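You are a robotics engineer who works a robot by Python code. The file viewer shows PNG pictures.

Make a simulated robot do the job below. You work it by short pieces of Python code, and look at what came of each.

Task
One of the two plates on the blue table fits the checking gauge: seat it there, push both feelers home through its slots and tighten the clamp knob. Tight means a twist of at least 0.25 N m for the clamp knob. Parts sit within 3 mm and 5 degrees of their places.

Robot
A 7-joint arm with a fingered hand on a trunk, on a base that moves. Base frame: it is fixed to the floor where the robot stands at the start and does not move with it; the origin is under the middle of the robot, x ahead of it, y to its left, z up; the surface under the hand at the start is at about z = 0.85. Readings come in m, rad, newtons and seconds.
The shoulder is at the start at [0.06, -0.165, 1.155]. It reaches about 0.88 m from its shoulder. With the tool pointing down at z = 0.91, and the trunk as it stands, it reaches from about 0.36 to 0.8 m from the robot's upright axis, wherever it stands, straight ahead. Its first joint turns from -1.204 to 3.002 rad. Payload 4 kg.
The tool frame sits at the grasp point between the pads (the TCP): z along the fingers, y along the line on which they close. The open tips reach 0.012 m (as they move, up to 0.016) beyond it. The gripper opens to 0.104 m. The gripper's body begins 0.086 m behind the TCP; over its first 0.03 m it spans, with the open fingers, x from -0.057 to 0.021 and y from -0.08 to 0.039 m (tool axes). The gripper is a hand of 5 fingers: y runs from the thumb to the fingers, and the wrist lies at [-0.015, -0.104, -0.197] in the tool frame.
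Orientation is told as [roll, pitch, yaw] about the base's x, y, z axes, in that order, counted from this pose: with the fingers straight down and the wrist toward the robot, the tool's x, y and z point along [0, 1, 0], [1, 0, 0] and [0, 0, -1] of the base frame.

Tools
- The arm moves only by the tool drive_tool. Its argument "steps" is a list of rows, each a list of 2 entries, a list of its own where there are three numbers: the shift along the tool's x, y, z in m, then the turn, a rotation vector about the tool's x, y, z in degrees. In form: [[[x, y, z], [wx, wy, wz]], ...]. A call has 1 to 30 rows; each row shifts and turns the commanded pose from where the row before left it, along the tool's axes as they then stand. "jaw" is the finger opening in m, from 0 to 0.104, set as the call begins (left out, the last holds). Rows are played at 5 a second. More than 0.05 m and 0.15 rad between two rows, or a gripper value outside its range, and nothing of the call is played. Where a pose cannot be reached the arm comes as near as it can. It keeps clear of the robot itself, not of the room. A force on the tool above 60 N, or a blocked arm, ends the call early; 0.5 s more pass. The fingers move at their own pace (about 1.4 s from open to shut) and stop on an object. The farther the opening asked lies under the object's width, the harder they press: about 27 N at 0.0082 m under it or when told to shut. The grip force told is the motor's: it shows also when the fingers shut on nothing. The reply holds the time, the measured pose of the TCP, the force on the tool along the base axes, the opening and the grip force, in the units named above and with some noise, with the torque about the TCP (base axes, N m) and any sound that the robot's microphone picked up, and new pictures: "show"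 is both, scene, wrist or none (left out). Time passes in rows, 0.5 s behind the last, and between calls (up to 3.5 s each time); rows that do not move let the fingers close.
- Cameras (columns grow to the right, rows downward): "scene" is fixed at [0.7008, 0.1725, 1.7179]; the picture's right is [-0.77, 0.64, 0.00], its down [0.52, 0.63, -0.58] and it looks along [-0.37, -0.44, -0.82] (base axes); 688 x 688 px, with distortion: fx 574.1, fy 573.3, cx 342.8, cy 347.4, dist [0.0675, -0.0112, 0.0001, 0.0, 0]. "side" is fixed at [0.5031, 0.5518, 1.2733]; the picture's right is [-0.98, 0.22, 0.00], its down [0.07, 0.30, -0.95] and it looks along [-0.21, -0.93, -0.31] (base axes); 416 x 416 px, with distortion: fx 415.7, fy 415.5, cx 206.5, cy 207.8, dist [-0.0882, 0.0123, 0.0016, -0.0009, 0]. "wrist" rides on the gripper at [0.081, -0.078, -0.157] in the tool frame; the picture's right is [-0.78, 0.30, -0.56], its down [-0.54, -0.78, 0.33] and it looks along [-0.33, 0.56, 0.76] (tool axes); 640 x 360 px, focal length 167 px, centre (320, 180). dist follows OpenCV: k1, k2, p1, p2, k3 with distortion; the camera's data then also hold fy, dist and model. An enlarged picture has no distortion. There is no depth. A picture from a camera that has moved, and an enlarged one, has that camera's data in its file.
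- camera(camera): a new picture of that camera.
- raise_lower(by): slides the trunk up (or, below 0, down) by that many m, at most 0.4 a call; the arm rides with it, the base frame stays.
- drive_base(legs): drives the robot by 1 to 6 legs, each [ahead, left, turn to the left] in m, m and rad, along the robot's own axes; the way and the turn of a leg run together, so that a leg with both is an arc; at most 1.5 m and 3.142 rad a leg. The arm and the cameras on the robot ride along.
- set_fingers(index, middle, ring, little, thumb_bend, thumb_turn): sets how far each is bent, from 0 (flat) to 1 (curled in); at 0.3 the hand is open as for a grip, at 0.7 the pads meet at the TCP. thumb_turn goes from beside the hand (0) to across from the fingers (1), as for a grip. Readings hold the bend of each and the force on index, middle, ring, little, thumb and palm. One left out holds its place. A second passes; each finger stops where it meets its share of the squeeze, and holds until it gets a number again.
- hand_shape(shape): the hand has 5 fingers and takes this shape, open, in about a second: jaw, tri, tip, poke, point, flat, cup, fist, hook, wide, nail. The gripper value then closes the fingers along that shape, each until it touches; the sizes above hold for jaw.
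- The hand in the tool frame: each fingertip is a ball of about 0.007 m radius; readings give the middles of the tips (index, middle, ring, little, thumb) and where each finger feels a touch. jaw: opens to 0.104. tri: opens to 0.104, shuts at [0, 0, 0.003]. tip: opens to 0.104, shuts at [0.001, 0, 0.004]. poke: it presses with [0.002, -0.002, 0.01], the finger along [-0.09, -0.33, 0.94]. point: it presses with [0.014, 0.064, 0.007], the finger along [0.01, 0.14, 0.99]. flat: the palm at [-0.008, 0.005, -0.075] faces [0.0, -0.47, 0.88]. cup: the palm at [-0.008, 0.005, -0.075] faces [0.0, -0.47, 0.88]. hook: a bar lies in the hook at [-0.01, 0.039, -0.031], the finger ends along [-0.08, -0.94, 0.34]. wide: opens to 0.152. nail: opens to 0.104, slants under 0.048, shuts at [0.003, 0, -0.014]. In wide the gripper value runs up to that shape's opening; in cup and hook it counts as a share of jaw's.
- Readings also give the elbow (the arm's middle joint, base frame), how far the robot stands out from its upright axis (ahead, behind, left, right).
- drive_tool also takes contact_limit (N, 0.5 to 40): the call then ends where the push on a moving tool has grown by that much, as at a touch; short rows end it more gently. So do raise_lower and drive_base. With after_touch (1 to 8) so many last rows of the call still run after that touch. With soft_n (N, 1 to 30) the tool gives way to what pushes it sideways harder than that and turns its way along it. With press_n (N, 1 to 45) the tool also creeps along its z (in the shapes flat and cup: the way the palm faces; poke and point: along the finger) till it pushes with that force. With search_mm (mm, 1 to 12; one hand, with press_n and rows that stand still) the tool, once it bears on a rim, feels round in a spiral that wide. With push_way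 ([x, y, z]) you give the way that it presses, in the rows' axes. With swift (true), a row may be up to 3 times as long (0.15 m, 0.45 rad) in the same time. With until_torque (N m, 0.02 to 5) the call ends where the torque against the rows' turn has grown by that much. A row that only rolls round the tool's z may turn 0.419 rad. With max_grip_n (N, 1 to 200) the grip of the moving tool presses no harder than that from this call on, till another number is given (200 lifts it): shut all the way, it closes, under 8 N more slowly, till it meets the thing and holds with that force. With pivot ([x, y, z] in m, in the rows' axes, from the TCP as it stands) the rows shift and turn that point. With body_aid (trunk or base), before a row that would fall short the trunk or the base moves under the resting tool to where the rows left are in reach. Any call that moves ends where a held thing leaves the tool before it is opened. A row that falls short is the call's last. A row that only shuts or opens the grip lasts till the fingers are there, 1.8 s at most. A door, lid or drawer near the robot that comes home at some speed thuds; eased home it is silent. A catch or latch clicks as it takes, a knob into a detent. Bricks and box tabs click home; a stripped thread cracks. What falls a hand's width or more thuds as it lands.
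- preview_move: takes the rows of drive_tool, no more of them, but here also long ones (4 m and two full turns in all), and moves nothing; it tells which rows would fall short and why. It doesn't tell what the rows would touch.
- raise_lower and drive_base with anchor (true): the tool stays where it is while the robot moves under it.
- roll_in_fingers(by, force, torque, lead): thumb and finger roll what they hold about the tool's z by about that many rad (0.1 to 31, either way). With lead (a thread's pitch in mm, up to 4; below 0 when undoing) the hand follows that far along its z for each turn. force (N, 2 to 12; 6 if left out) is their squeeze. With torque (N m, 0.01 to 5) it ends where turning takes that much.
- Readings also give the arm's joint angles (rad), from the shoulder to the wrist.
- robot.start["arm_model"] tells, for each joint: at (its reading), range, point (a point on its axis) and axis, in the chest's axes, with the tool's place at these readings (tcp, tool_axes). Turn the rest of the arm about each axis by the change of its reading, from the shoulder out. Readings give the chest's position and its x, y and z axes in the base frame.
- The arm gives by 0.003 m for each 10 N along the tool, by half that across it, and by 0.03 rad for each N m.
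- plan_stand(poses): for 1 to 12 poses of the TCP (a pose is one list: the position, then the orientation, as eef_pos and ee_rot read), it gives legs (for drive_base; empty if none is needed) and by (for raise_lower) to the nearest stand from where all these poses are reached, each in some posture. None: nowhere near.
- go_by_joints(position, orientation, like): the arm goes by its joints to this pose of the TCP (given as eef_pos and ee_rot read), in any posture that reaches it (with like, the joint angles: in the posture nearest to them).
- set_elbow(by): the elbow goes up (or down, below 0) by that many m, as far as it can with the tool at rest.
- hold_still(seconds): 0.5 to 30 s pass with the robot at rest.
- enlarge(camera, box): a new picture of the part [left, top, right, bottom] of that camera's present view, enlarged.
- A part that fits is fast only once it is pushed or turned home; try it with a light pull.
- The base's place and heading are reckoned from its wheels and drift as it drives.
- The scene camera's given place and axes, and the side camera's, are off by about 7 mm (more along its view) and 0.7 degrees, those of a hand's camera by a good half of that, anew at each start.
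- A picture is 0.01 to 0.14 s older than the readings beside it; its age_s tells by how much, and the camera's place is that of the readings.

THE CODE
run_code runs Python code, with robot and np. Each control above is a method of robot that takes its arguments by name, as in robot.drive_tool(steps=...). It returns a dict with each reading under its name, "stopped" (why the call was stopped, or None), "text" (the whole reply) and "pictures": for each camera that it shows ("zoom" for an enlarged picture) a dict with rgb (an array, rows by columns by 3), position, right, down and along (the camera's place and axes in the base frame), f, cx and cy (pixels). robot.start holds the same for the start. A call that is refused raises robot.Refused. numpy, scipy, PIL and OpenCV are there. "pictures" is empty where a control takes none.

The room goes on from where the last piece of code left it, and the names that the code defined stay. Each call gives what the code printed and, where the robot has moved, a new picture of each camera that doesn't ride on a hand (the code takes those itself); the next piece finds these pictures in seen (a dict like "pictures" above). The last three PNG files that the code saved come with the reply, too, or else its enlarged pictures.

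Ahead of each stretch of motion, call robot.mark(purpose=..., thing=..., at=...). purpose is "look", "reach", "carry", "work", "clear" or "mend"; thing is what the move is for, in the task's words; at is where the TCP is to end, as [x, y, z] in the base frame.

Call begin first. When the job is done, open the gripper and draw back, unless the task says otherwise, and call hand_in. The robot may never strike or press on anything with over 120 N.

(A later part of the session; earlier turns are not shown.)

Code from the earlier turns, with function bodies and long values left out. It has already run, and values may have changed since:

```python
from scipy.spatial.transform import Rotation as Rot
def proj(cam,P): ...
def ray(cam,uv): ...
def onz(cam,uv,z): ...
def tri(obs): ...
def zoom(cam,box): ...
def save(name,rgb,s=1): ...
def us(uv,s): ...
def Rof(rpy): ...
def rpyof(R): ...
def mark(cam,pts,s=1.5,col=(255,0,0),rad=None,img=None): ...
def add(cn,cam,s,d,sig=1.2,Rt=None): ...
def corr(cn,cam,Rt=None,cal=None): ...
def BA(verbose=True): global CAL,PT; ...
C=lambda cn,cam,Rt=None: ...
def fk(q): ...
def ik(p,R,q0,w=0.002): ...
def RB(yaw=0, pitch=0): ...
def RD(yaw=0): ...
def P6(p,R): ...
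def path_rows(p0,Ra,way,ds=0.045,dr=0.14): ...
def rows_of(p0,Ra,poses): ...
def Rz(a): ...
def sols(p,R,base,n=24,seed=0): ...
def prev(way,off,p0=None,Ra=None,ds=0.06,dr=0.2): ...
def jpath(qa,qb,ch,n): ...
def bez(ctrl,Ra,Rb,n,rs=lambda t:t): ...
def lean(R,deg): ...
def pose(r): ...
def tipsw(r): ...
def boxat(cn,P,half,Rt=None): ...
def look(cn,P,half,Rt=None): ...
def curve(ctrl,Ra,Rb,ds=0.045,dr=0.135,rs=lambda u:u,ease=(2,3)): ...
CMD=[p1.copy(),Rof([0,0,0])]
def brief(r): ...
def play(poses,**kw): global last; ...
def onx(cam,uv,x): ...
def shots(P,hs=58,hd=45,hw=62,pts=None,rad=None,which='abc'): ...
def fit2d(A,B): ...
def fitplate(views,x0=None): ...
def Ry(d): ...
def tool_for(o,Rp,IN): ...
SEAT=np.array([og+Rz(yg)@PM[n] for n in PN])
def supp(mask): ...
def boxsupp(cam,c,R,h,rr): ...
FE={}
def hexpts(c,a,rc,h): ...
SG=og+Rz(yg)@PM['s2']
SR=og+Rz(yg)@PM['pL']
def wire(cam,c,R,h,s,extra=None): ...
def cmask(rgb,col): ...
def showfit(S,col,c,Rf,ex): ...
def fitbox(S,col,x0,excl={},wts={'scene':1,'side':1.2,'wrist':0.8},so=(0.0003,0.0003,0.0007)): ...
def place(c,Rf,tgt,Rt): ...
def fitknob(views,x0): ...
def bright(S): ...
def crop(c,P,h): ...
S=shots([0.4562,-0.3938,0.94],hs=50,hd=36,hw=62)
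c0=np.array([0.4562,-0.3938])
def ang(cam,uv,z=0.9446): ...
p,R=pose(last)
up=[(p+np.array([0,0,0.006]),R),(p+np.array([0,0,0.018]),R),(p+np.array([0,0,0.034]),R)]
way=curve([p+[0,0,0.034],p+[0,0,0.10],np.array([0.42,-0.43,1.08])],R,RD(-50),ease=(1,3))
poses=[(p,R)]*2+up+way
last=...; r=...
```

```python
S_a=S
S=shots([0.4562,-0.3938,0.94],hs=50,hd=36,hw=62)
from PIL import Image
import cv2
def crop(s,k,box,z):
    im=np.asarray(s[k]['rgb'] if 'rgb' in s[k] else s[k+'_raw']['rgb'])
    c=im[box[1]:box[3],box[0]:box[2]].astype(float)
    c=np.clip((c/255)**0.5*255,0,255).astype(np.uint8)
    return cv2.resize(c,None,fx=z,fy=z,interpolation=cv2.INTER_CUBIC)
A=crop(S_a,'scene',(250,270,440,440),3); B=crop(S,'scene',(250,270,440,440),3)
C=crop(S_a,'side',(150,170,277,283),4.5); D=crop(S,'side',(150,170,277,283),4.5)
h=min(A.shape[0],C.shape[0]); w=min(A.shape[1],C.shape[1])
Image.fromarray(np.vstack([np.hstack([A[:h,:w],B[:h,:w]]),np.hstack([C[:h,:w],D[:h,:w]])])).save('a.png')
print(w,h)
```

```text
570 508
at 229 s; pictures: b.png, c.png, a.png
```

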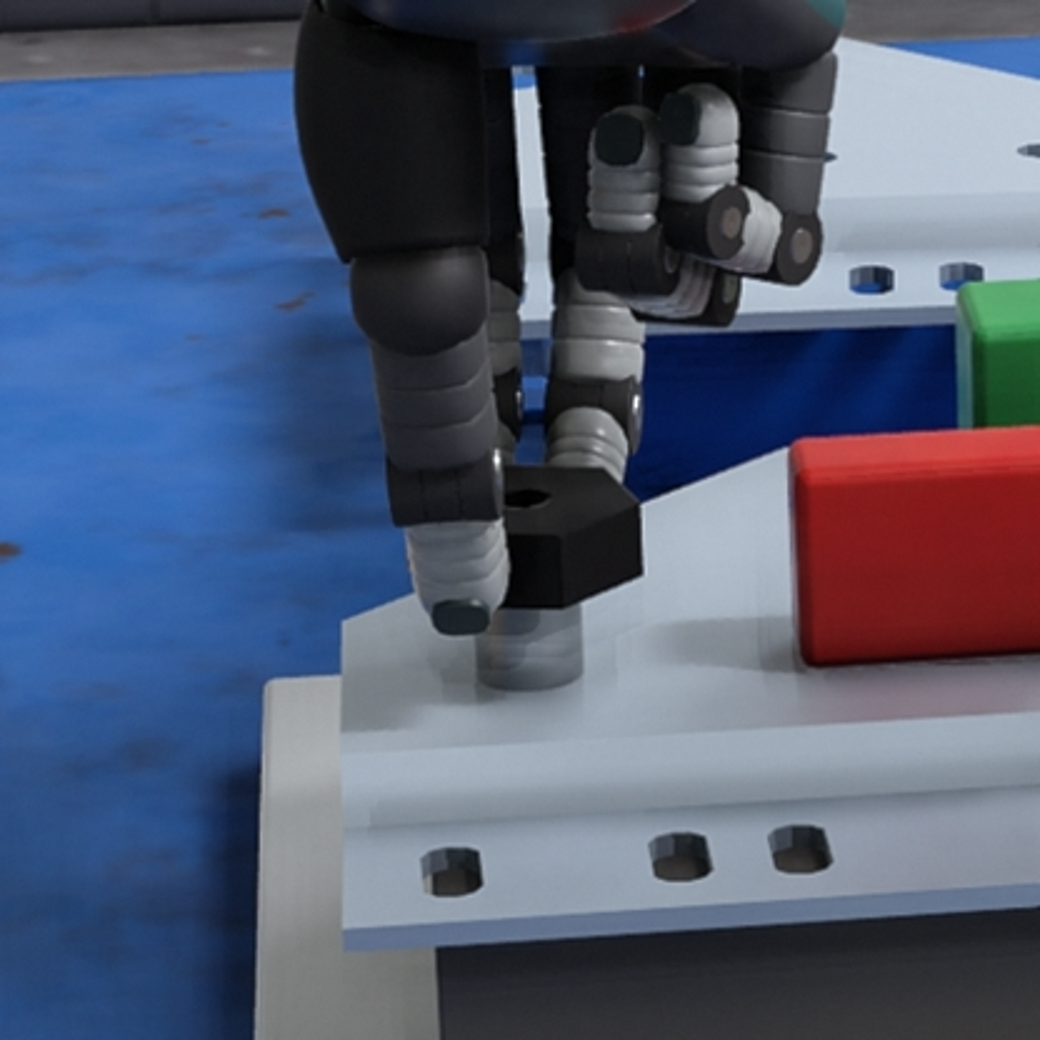

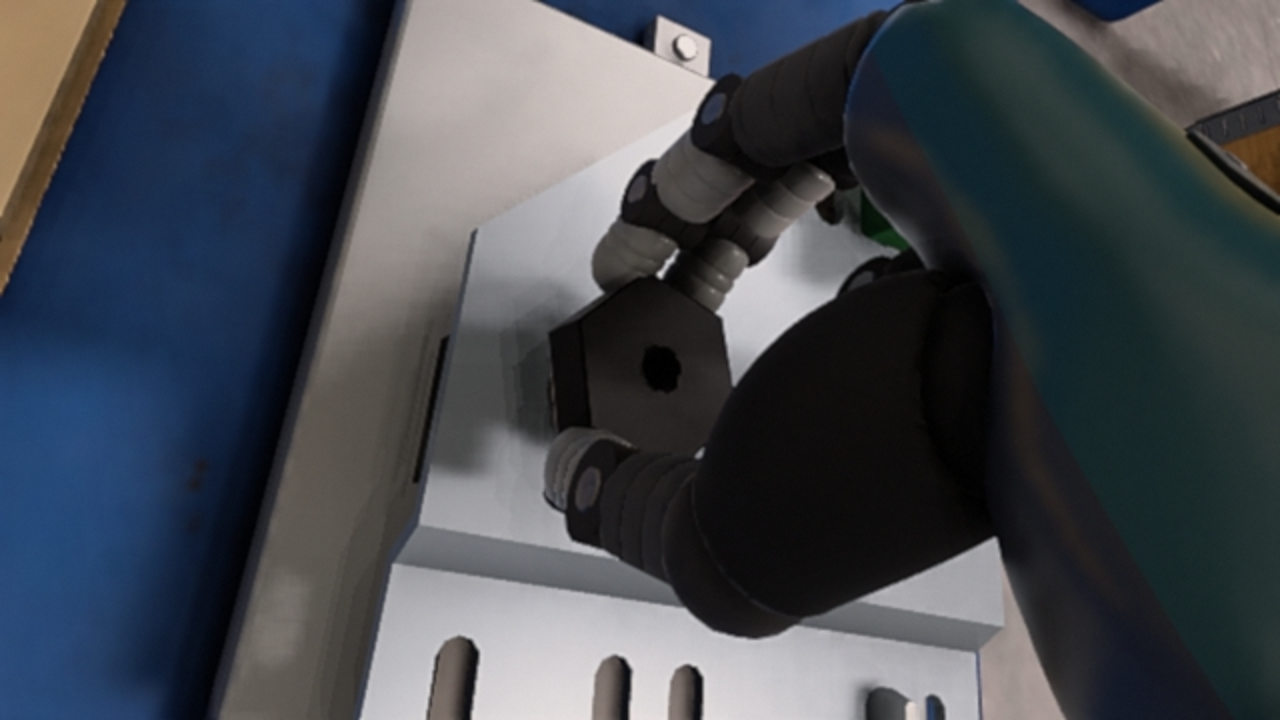

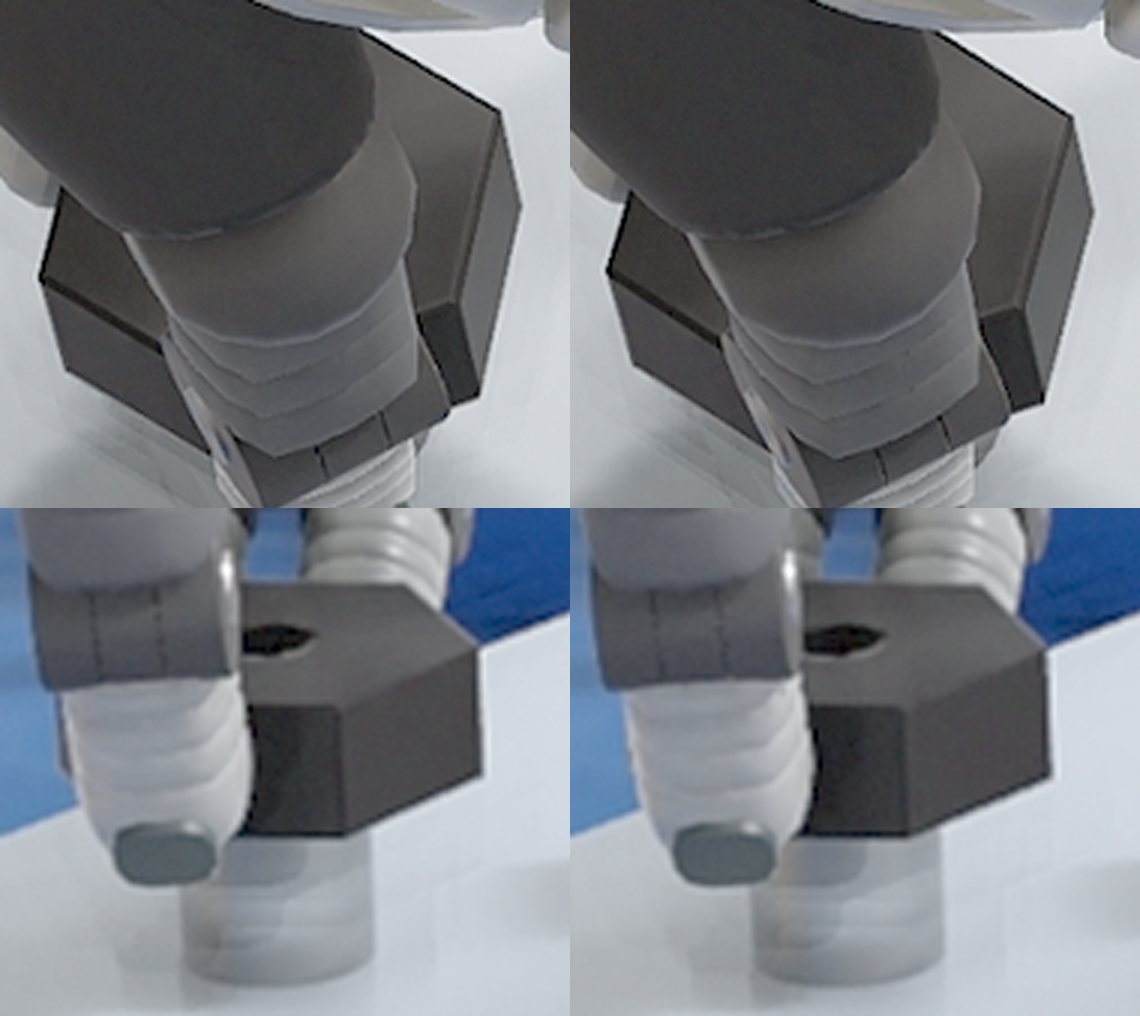

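```python
S_b=S
for s in (1.0,1.0):
    r=robot.hold_still(seconds=s); last=r
    print(r['clock'],r['ft_torque'],r.get('mean force'),r['ee_rot'],r['eef_pos'],r['finger forces'])
S=shots([0.4562,-0.3938,0.94],hs=50,hd=36,hw=62)
A=crop(S_b,'scene',(250,270,440,440),3); B=crop(S,'scene',(250,270,440,440),3)
C=crop(S_b,'side',(150,170,277,283),4.5); D=crop(S,'side',(150,170,277,283),4.5)
Image.fromarray(np.vstack([np.hstack([A[:h,:w],B[:h,:w]]),np.hstack([C[:h,:w],D[:h,:w]])])).save('a.png')
```

```text
230.0 [0.02, -0.02, 0.27] [1.62, -0.38, 0.18] [0.008, 0.002, -1.855] [0.4593, -0.3938, 0.9417] [13.7, 13.1, 0.0, 0.0, 23.2, 0.1]
231.3 [0.0, -0.05, 0.21] [1.38, -1.09, 0.12] [0.011, 0.001, -1.858] [0.4594, -0.3938, 0.9417] [13.5, 13.2, 0.1, 0.0, 23.0, 0.0]
Traceback (most recent call last):
  File "code72", line 5, in <module>
    S=shots([0.4562,-0.3938,0.94],hs=50,hd=36,hw=62)
  File "code22", line 12, in shots
    z=look(cn,P,h,R); c=C(cn,z,R); out[cn]=c; out[cn+'_raw']=z
                        ~^^^^^^^^
TypeError: 'numpy.ndarray' object is not callable
at 232 s; pictures: scene, side, 284_zoom.png
```

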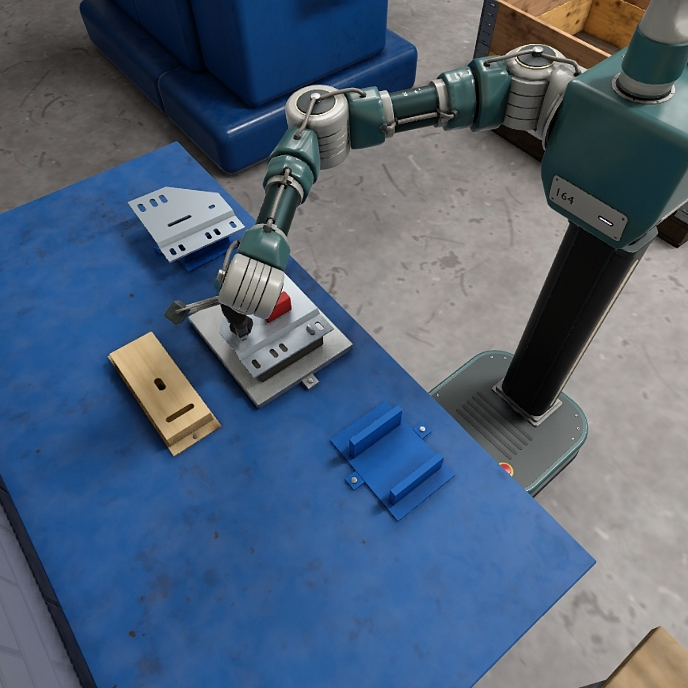

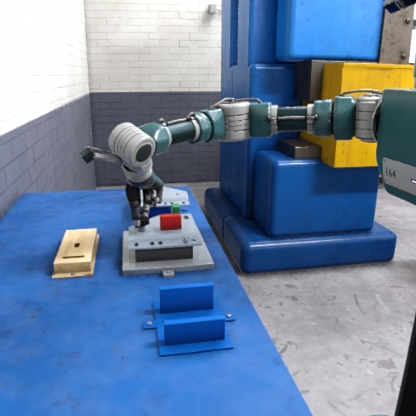

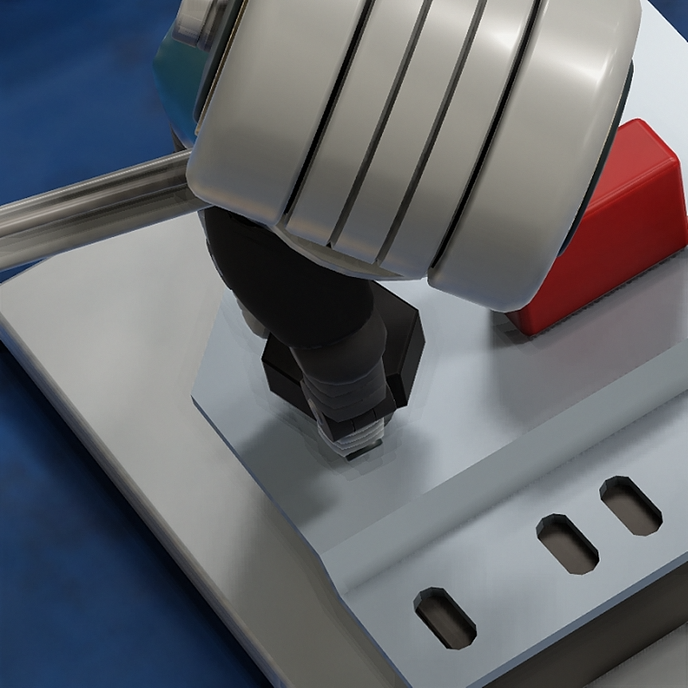

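```python
import linecache,re
found=[]
for fn in list(linecache.cache):
    if re.fullmatch(r'code\d+',fn):
        L=linecache.getlines(fn)
        for i,l in enumerate(L):
            if re.match(r'\s*(def (C|A|B|D|h|w|crop|ang)\(|(C|A|B|D|h|w|c0|up|way|p1)\s*=)',l) and not l.startswith(' '):
                found.append((int(fn[4:]),i,l.rstrip()[:150]))
for f in sorted(found): print(f)
```

```text
(4, 8, "w=robot.camera(camera='wrist')['pictures']['wrist']")
(8, 1, 'C=lambda cn,cam,Rt=None: corr(cn,cam,Rt)')
(10, 18, 'way=[([0.27,-0.20,0.98],RB(-4,-12)),([0.283,-0.10,0.915],RB(-4)),([0.337,-0.10,0.915],RB(-4)),([0.337,-0.10,0.96],RB(-4)),([0.345,-0.42,0.96],RB(-8)),')
(12, 7, 'way=[([0.27,-0.16,0.96],RB(-4,-10)),([0.283,-0.10,0.915],RB(-4)),([0.337,-0.10,0.915],RB(-4)),([0.337,-0.10,0.96],RB(-4)),([0.345,-0.42,0.96],RB(-8)),')
(16, 9, 'w=[(p_st,Rt0)]+ps+[([0.337,-0.10,0.915],RB(-4)),([0.337,-0.10,0.96],RB(-4)),([0.345,-0.42,0.96],RB(-8)),([0.345,-0.42,0.92],RB(-8)),([0.29,-0.42,0.92]')
(39, 3, 'up=[(p0+[0,0,z],RG) for z in (0.004,0.012,0.024,0.040)]')
(47, 3, 'up=[(p0+[0,0,z],RG) for z in (0.002,0.006,0.012,0.020,0.030,0.044)]')
(53, 2, 'up=[(p0+[0,0,z],RK) for z in (0.002,0.006,0.012,0.020,0.030)]')
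(63, 2, 'def crop(c,P,h):')
(66, 1, 'p1=CMD[0]+RT2@np.array([0,-0.0007,0])')
(69, 0, 'c0=np.array([0.4562,-0.3938])')
(69, 1, 'def ang(cam,uv,z=0.9446):')
(69, 13, 'up=[(p+np.array([0,0,0.006]),R),(p+np.array([0,0,0.018]),R),(p+np.array([0,0,0.034]),R)]')
(69, 14, 'way=curve([p+[0,0,0.034],p+[0,0,0.10],np.array([0.42,-0.43,1.08])],R,RD(-50),ease=(1,3))')
(71, 4, 'def crop(s,k,box,z):')
(71, 9, "A=crop(S_a,'scene',(250,270,440,440),3); B=crop(S,'scene',(250,270,440,440),3)")
(71, 10, "C=crop(S_a,'side',(150,170,277,283),4.5); D=crop(S,'side',(150,170,277,283),4.5)")
(71, 11, 'h=min(A.shape[0],C.shape[0]); w=min(A.shape[1],C.shape[1])')
(72, 5, "A=crop(S_b,'scene',(250,270,440,440),3); B=crop(S,'scene',(250,270,440,440),3)")
(72, 6, "C=crop(S_b,'side',(150,170,277,283),4.5); D=crop(S,'side',(150,170,277,283),4.5)")
at 232 s; pictures: none, as the robot has not moved
```

```python
C=lambda cn,cam,Rt=None: corr(cn,cam,Rt)
S=shots([0.4562,-0.3938,0.94],hs=50,hd=36,hw=62)
i1=crop(S_b,'scene',(250,270,440,440),3); i2=crop(S,'scene',(250,270,440,440),3)
i3=crop(S_b,'side',(150,170,277,283),4.5); i4=crop(S,'side',(150,170,277,283),4.5)
Image.fromarray(np.vstack([np.hstack([i1[:508,:570],i2[:508,:570]]),np.hstack([i3[:508,:570],i4[:508,:570]])])).save('a.png')
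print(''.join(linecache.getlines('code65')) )
```

```text
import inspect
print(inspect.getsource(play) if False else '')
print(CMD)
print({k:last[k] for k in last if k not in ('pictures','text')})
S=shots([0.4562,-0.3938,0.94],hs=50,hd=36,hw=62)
at 232 s; pictures: b.png, c.png, a.png
```

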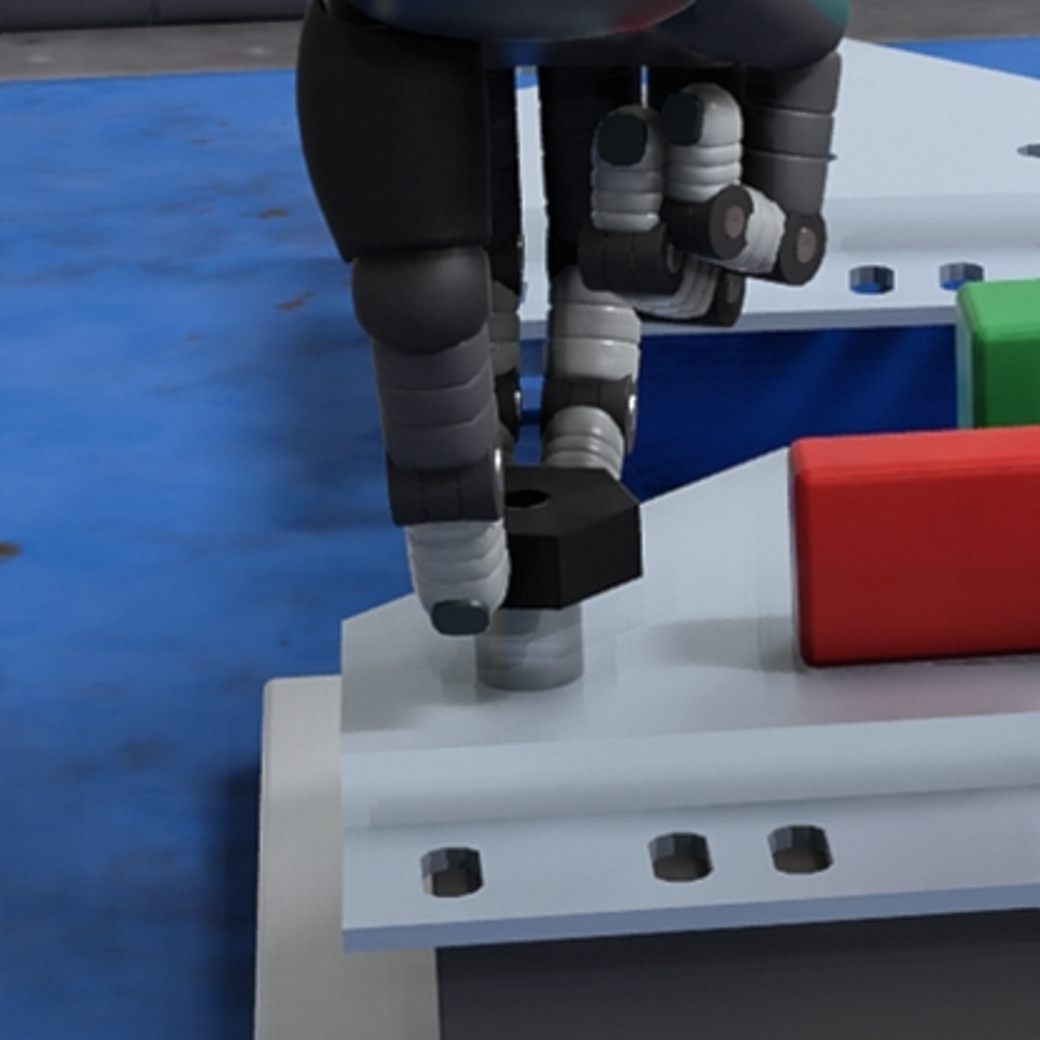

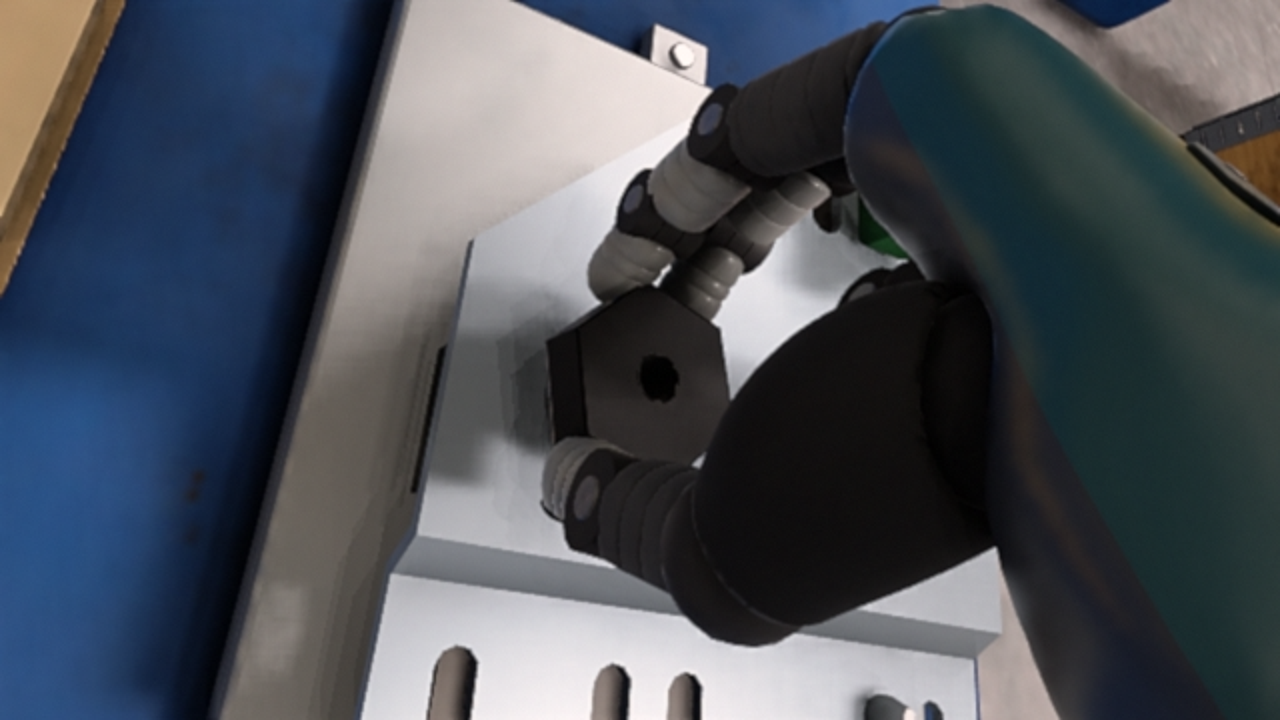

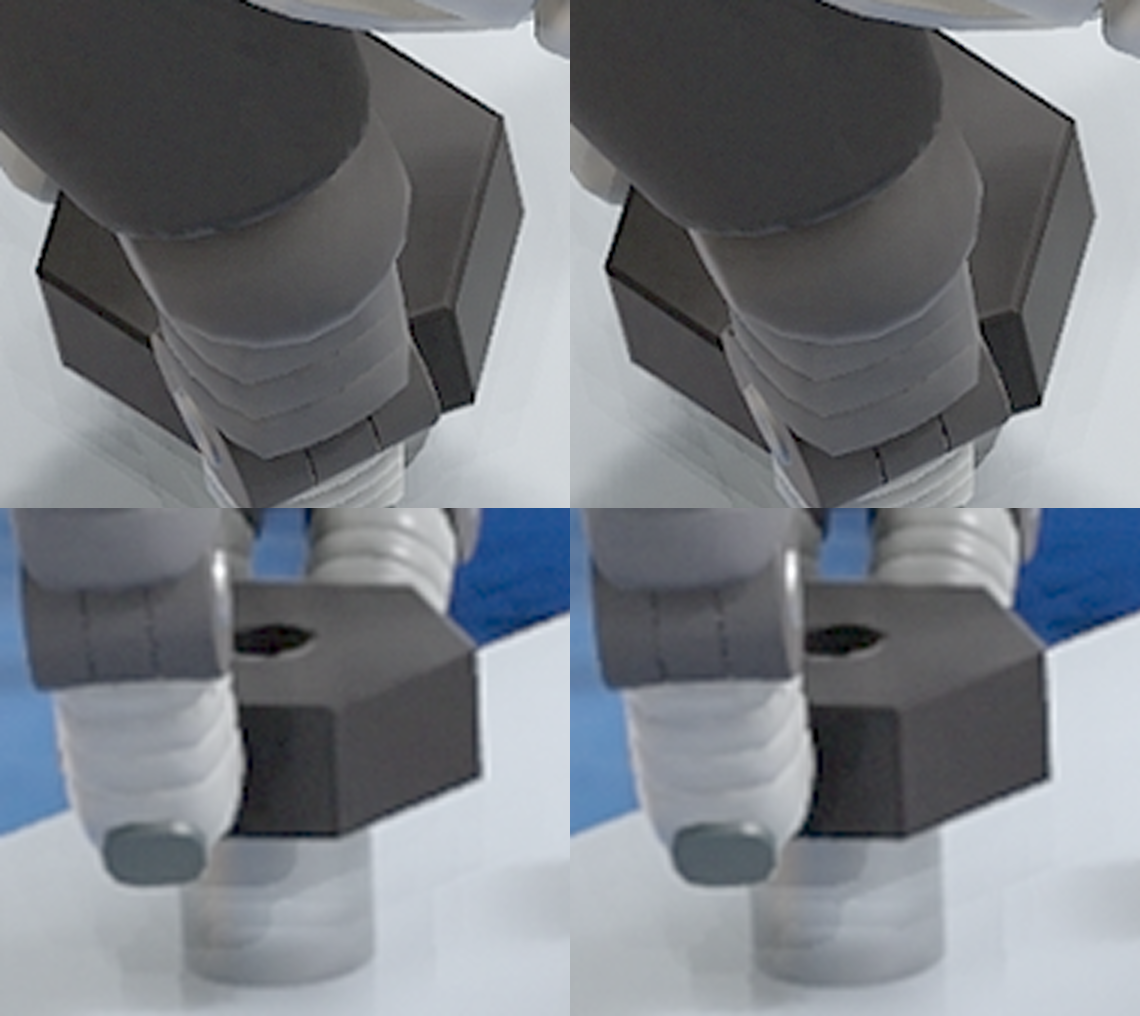

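```python
p,R=pose(last)
piv=R.T@(np.array([0.4568,-0.3936,p[2]])-p)
print(p,piv)
def turn_rows(n,d,piv):
    # rows that turn about the vertical through the knob
    zt=R.T@np.array([0,0,-1.0])
    Q=Rot.from_rotvec(np.radians(d)*zt).as_matrix()
    sh=piv-Q@piv
    return [[[float(x) for x in sh],[float(x) for x in d*zt]]]*n
rw=turn_rows(30,1.3,piv); print(rw[0])
print(robot.preview_move(steps=rw)['text'])
am=robot.start['arm_model']
print([ (j['range']) for j in am['joints']] if 'joints' in am else am)
```

```text
[ 0.4594 -0.3938  0.9417] [-0.0025  0.0005 -0.    ]
[[1.1701290142411211e-05, 5.799644833152993e-05, 7.07194066633042e-08], [-0.01429970446855617, 0.0012999997833333438, 1.29992070083243]]
every row is in reach
fingertips at the last pose, as now bent (base frame): [[0.447, -0.414, 0.939], [0.435, -0.402, 0.939], [0.446, -0.373, 1.007], [0.44, -0.362, 1.012], [0.477, -0.385, 0.939]]
{'at': [0.79186, 2.23367, -0.53198, 2.16735, 2.0094, -0.9704, 0.22532], 'range': [[-1.15192, 2.96706], [-0.40143, 2.56563], [-2.56563, 2.56563], [0.03491, 2.51327], [-2.86234, 2.86234], [-2.00713, 2.00713], [-3.00197, 3.00197]], 'point': [[0.0597, -0.0908, 0.0003], [0.0597, -0.1608, 0.0005], [0.015, -0.241, 0.0449], [-0.0714, -0.4344, 0.1551], [0.0319, -0.432, 0.1693], [0.2456, -0.3918, 0.1762], [0.2787, -0.3921, 0.1323]], 'axis': [[0.0, -1.0, 0.0037], [-0.7023, -0.0026, -0.7118], [-0.4381, -0.7866, 0.4351], [-0.1273, 0.5334, 0.8362], [0.9823, 0.1847, 0.0318], [0.1785, -0.9738, 0.1406], [0.602, -0.0049, -0.7985]], 'slides': [False, False, False, False, False, False, False], 'tcp': [0.3501, -0.3781, -0.0211], 'tool_axes': [[-0.0001, 1.0, -0.0063], [1.0, 0.0001, 0.0002], [0.0002, -0.0063, -1.0]]}
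at 232 s; pictures: scene, side
```

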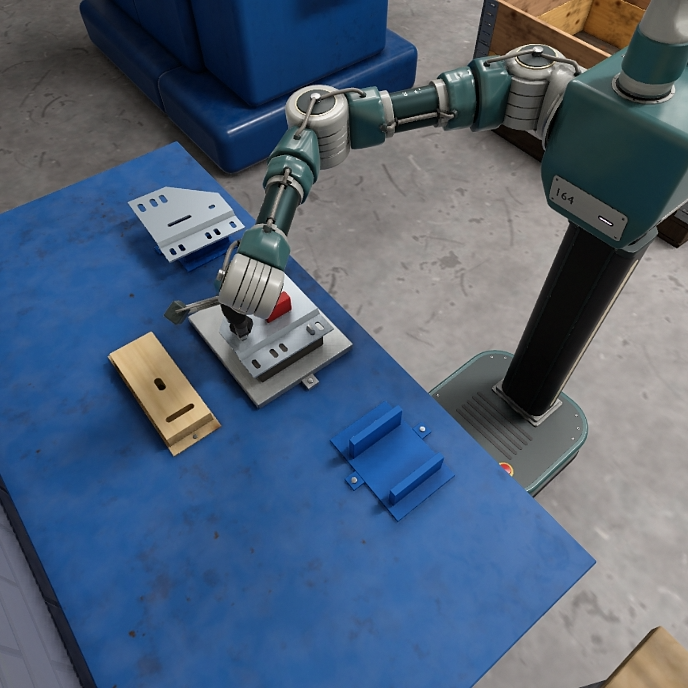

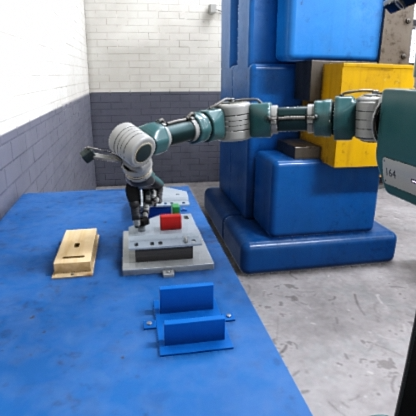

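```python
from scipy.optimize import least_squares
q0m=np.array(am['at']); AXm=np.array(am['axis']); PTm=np.array(am['point']); RG_=np.array(am['range'])
def fk_(q):
    Rm=np.eye(3); t=np.zeros(3); pts=[]
    for i in range(7):
        Q=Rot.from_rotvec(AXm[i]/np.linalg.norm(AXm[i])*(q[i]-q0m[i])).as_matrix()
        pts.append(Rm@PTm[i]+t)
        t=Rm@(PTm[i]-Q@PTm[i])+t; Rm=Rm@Q
    return Rm@np.array(am['tcp'])+t, Rm@np.array(am['tool_axes']).T, np.array(pts)
qn=np.array(last['joint angles']); cp=np.array(last['chest position']); cR=np.array(last['chest axes']).T
pf,Rf,pts=fk_(qn); print(cp+cR@pf, p, np.degrees(Rot.from_matrix((cR@Rf).T@R).as_rotvec()))
q=np.clip(qn,RG_[:,0]+1e-4,RG_[:,1]-1e-4)
for d in range(0,41,4):
    Rt_=Rf@Rot.from_rotvec([0,0,np.radians(d)]).as_matrix(); qp=q.copy()
    def res(x):
        a,b,_=fk_(x); return np.r_[(a-pf)*1000,Rot.from_matrix(Rt_.T@b).as_rotvec()*300,(x-qp)*0.5]
    s=least_squares(res,q,bounds=(RG_[:,0],RG_[:,1])); q=s.x
    P_=cp+(cR@fk_(q)[2].T).T
    print(d,np.round(q,2),'elbow',np.round(P_[3],3),'wrist',np.round(P_[5],3),'err',np.round(np.abs(s.fun[:6]).max(),2))
```

```text
[ 0.4587 -0.3907  0.943 ] [ 0.4594 -0.3938  0.9417] [0.2424 0.0803 0.0441]
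0 [ 1.52  0.56 -1.61  1.24  1.15 -2.01  2.46] elbow [ 0.211 -0.469  1.167] wrist [ 0.472 -0.285  1.14 ] err 0.0
4 [ 1.54  0.55 -1.65  1.2   1.21 -2.01  2.52] elbow [ 0.214 -0.463  1.172] wrist [ 0.479 -0.286  1.14 ] err 0.0
8 [ 1.55  0.53 -1.68  1.15  1.26 -2.01  2.57] elbow [ 0.217 -0.458  1.177] wrist [ 0.487 -0.288  1.14 ] err 0.0
12 [ 1.57  0.51 -1.71  1.11  1.31 -2.01  2.62] elbow [ 0.22  -0.453  1.181] wrist [ 0.494 -0.291  1.14 ] err 0.0
16 [ 1.58  0.49 -1.74  1.07  1.37 -2.01  2.66] elbow [ 0.223 -0.447  1.184] wrist [ 0.5   -0.293  1.14 ] err 0.0
20 [ 1.59  0.47 -1.77  1.02  1.42 -2.01  2.71] elbow [ 0.225 -0.442  1.187] wrist [ 0.507 -0.297  1.14 ] err 0.0
24 [ 1.6   0.46 -1.8   0.98  1.47 -2.01  2.75] elbow [ 0.227 -0.436  1.189] wrist [ 0.513 -0.3    1.14 ] err 0.0
28 [ 1.61  0.44 -1.83  0.93  1.52 -2.01  2.79] elbow [ 0.229 -0.431  1.191] wrist [ 0.519 -0.304  1.14 ] err 0.0
32 [ 1.62  0.42 -1.85  0.89  1.58 -2.01  2.83] elbow [ 0.231 -0.426  1.193] wrist [ 0.525 -0.309  1.14 ] err 0.0
36 [ 1.62  0.41 -1.88  0.84  1.63 -2.01  2.87] elbow [ 0.233 -0.421  1.194] wrist [ 0.531 -0.314  1.14 ] err 0.0
40 [ 1.63  0.39 -1.91  0.79  1.68 -2.01  2.91] elbow [ 0.235 -0.416  1.196] wrist [ 0.536 -0.319  1.14 ] err 0.0
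at 232 s; pictures: none, as the robot has not moved
```

```python
print(FE); print(SR,SG)
for uv,z in [((712,318),0.9495),((768,385),0.9495),((960,177),0.9495),((1016,240),0.9495)]:
    print(np.round(onz(S_a['scene'],np.array(uv)/1.5,z),4))
for d in (0,20,30,39):
    Rz=Rot.from_rotvec([0,0,-np.radians(d)]).as_matrix(); c=np.array([0.4568,-0.3936,p[2]])
    pe=c+Rz@(p-c); Re=Rz@R
    print(d,'mid tip shut',np.round(pe+Re@[-0.0095,0.0207,0.0036],4),'open',np.round(pe+Re@[-0.0085,0.031,0.0036],4),'last joint open',np.round(pe+Re@[-0.0085,0.044,-0.014],4))
```

```text
{'red': array([ 0.6161, -0.3513,  0.8963, -0.037 ,  0.0257,  0.0099,  0.0176,  0.0027]), 'green': array([ 0.6135, -0.4212,  0.8968, -0.0289,  0.0096,  0.015 ,  0.0181,  0.0025])}
[ 0.3843 -0.3908  0.914 ] [ 0.3614 -0.4682  0.914 ]
[ 0.4105 -0.4004  0.9495]
[ 0.4117 -0.3828  0.9495]
[ 0.3608 -0.3983  0.9495]
[ 0.3618 -0.3812  0.9495]
0 mid tip shut [ 0.4445 -0.411   0.938 ] open [ 0.4425 -0.4211  0.938 ] last joint open [ 0.4386 -0.4336  0.9556]
20 mid tip shut [ 0.4393 -0.4057  0.938 ] open [ 0.434  -0.4146  0.938 ] last joint open [ 0.4261 -0.4249  0.9556]
30 mid tip shut [ 0.4374 -0.4025  0.938 ] open [ 0.4307 -0.4103  0.938 ] last joint open [ 0.4211 -0.4191  0.9556]
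39 mid tip shut [ 0.4363 -0.3993  0.938 ] open [ 0.4284 -0.406   0.938 ] last joint open [ 0.4175 -0.4132  0.9556]
at 232 s; pictures: none, as the robot has not moved
```

```python
robot.mark(purpose='work',thing='clamp knob',at=[0.459,-0.395,0.942])
r=robot.drive_tool(steps=turn_rows(28,1.3,piv), until_torque=0.35, contact_limit=20)
last=r
print(r['text'])
S_c=S
S=shots([0.4562,-0.3938,0.94],hs=50,hd=36,hw=62)
```

```text
clock: 235.7
eef_pos: [0.4597, -0.3944, 0.9413]
ee_rot: [0.013, 0.005, -2.038]
contact_force: [0.5, -1.9, -1.1]
ft_torque: [-0.02, 0.0, 0.38]
grip_width: 0.0249
grip_force: 26.8
shape: tri
bend: [0.63, 0.59, 1.0, 1.0, 0.58, 1.0]
finger forces: [13.0, 14.6, 0.0, 0.0, 23.8, 0.0]
fingertips: [[0.0089, 0.0172, 0.0025], [-0.0097, 0.0221, 0.003], [-0.0253, -0.0037, -0.0649], [-0.037, -0.0067, -0.0698], [-0.0007, -0.023, 0.0026]]
touch: [[0.0066, 0.0138, 0.0032], [-0.0087, 0.0182, 0.0033], -, -, [-0.0005, -0.0176, 0.0027]]
joint angles: [1.539, 0.52, -1.649, 1.129, 1.251, -2.026, 2.59]
elbow: [0.2124, -0.4551, 1.1718]
joints allow a turn about the tool's z of: [0.698, -4.712]
trunk travel left (down, up): [-0.679, 0.231]
robot x, y, heading: [-0.1502, -0.1392, 0.002]
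stands out: [0.701, 0.24, 0.24, 0.39]
chest position: [-0.1462, -0.1437, 1.1848]
chest axes: [[1.0, 0.0004, -0.0038], [-0.0004, 1.0, 0.0029], [0.0038, -0.0029, 1.0]]
stopped in row 10: the torque grew by the amount asked; the commanded pose is now the measured one
at 236 s; pictures: scene, side, a.png, b.png, c.png
```

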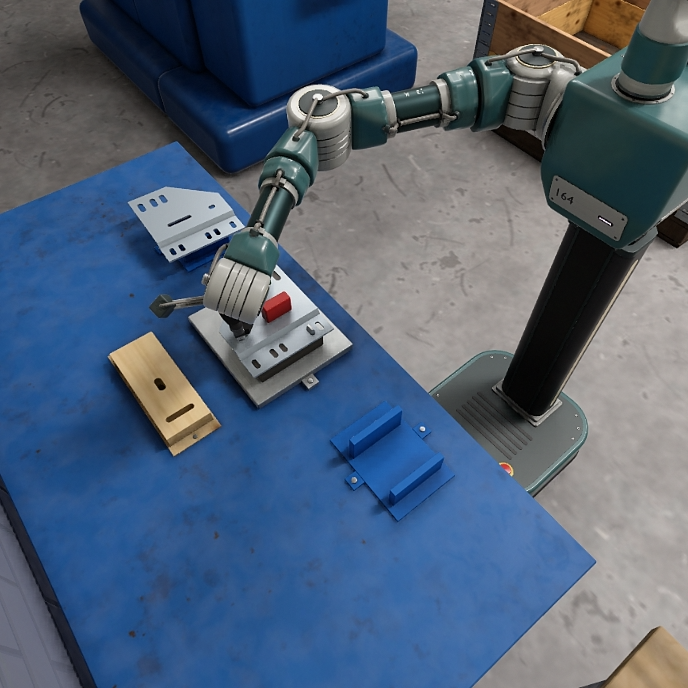

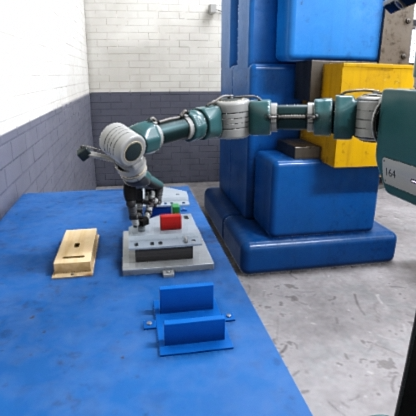

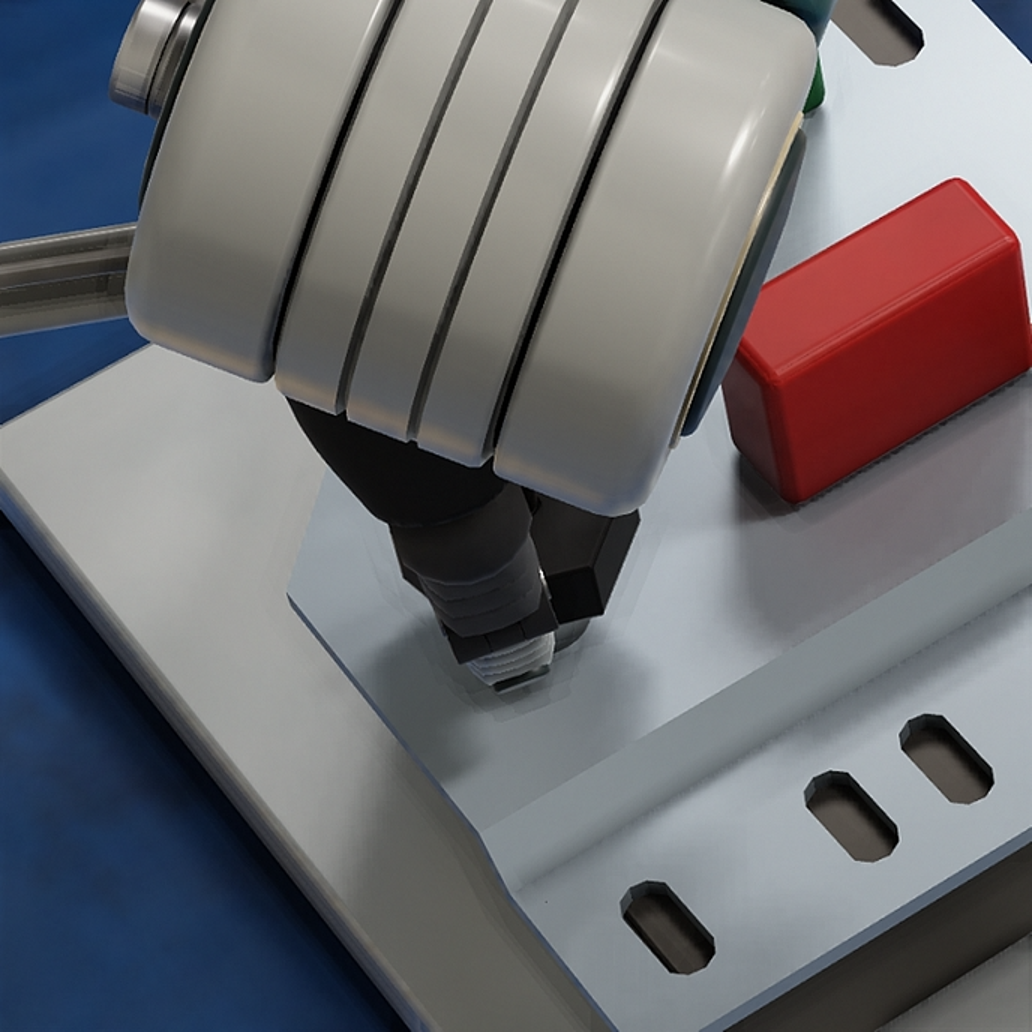

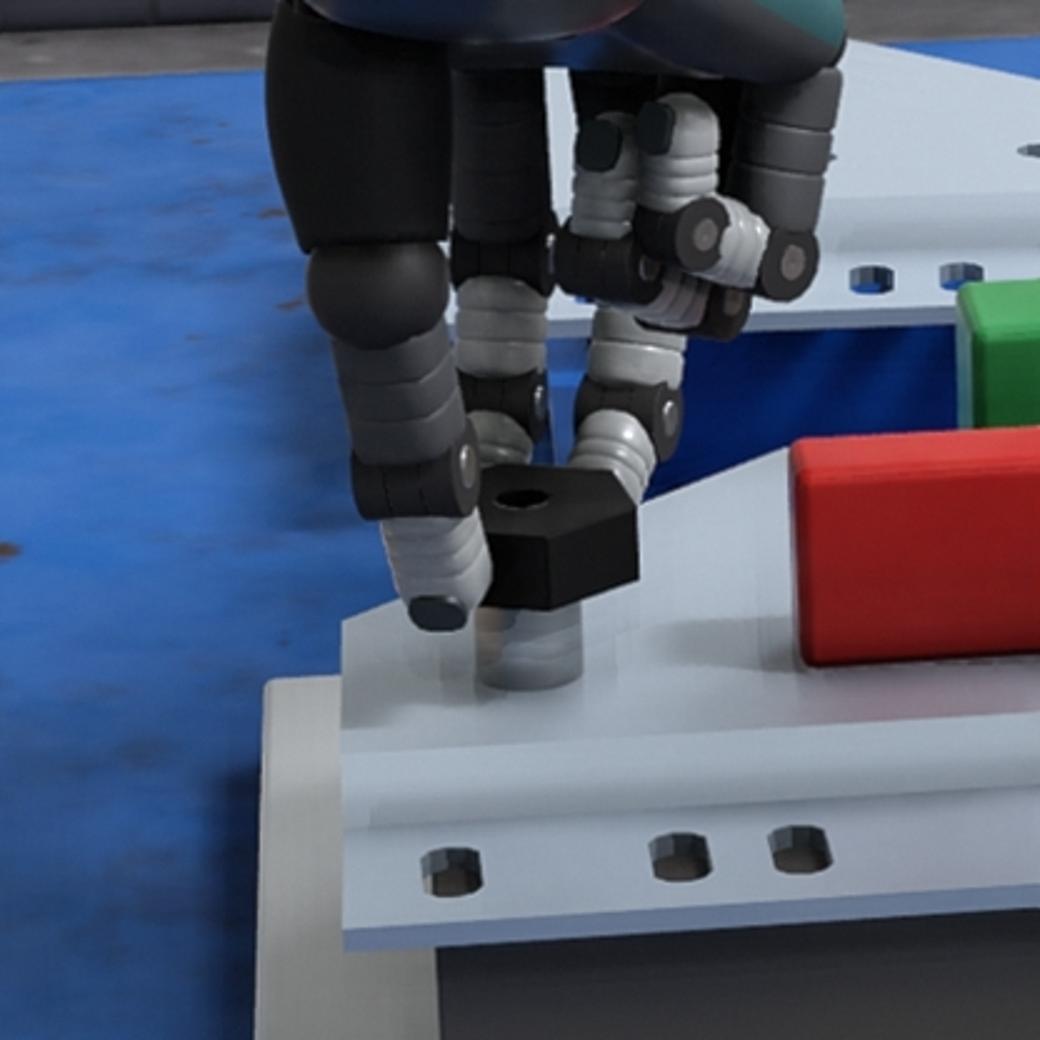

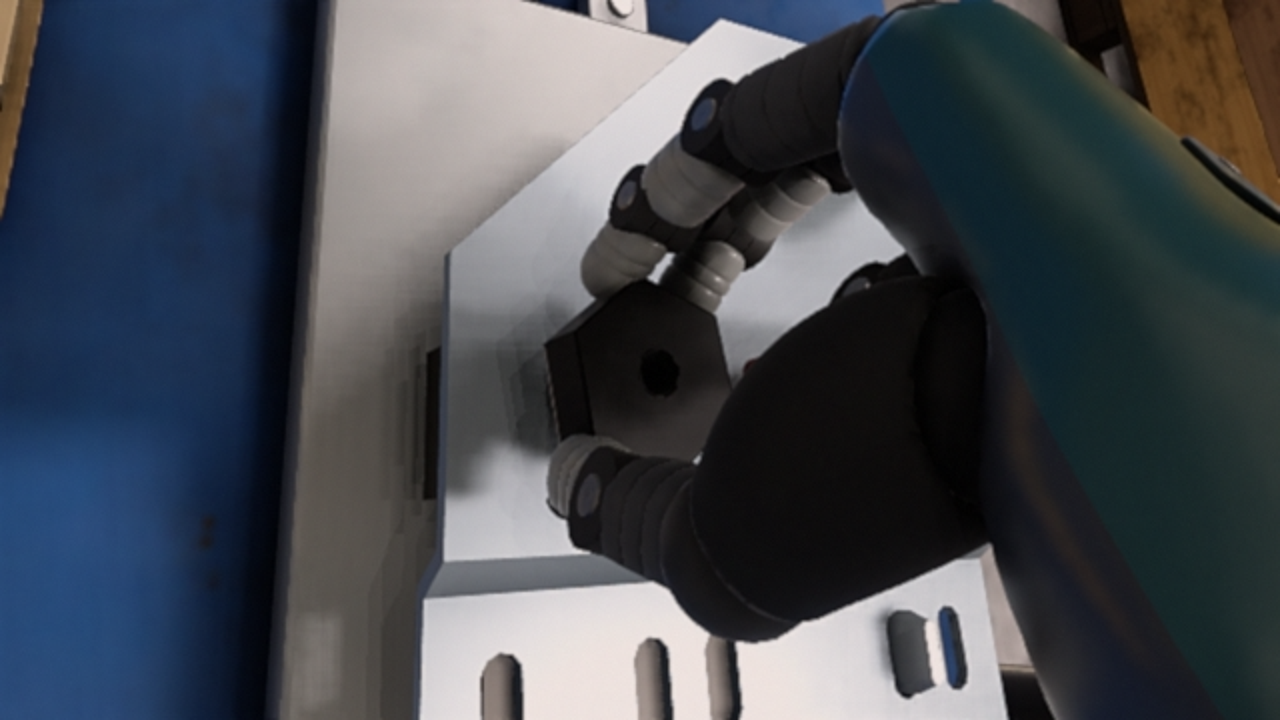

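```python
p,R=pose(last)
CMD[0],CMD[1]=p,R
END=np.array([0.42,-0.43,1.08])
up=[(p+np.array([0,0,z]),R) for z in (0.004,0.014,0.030)]
way=curve([p+[0,0,0.030],p+[0,0,0.10],END],R,RD(-65),ease=(1,3))
poses=[(p,R)]*3+up+way
print(robot.preview_move(steps=rows_of(p,R,poses))['text'])
robot.mark(purpose='clear',thing='clamp knob',at=[float(x) for x in END])
play(poses,jaw=0.054)
S=shots([0.40,-0.405,0.925],hs=66,hd=42,hw=62,pts=SEAT)
```

```text
every row is in reach
fingertips at the last pose, as now bent (base frame): [[0.434, -0.442, 1.078], [0.42, -0.454, 1.078], [0.395, -0.437, 1.146], [0.383, -0.44, 1.151], [0.409, -0.409, 1.078]]
stopped: None | err mm [0.5 0.6 0.9] deg [ 0.    0.   -0.78]
clock: 240.2
eef_pos: [0.4205, -0.4294, 1.0809]
ee_rot: [0.0, 0.0, -1.148]
contact_force: [-0.7, 0.0, 0.2]
ft_torque: [0.0, -0.03, -0.02]
grip_width: 0.0542
grip_force: 0.1
shape: tri
bend: [0.49, 0.49, 0.95, 0.96, 0.49, 1.0]
finger forces: [0.0, 0.0, 0.0, 0.0, 0.0, 0.0]
fingertips: [[0.009, 0.0342, 0.0047], [-0.0086, 0.0339, 0.0042], [-0.0251, -0.0075, -0.0548], [-0.0357, -0.008, -0.0623], [0.0004, -0.035, 0.0026]]
joint angles: [2.07, 0.859, -1.969, 1.721, 1.274, -1.745, 1.901]
elbow: [0.1211, -0.5484, 1.2916]
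joints allow a turn about the tool's z of: [1.571, -3.491]
trunk travel left (down, up): [-0.679, 0.231]
at 240 s; pictures: scene, side, a.png, b.png, c.png
```

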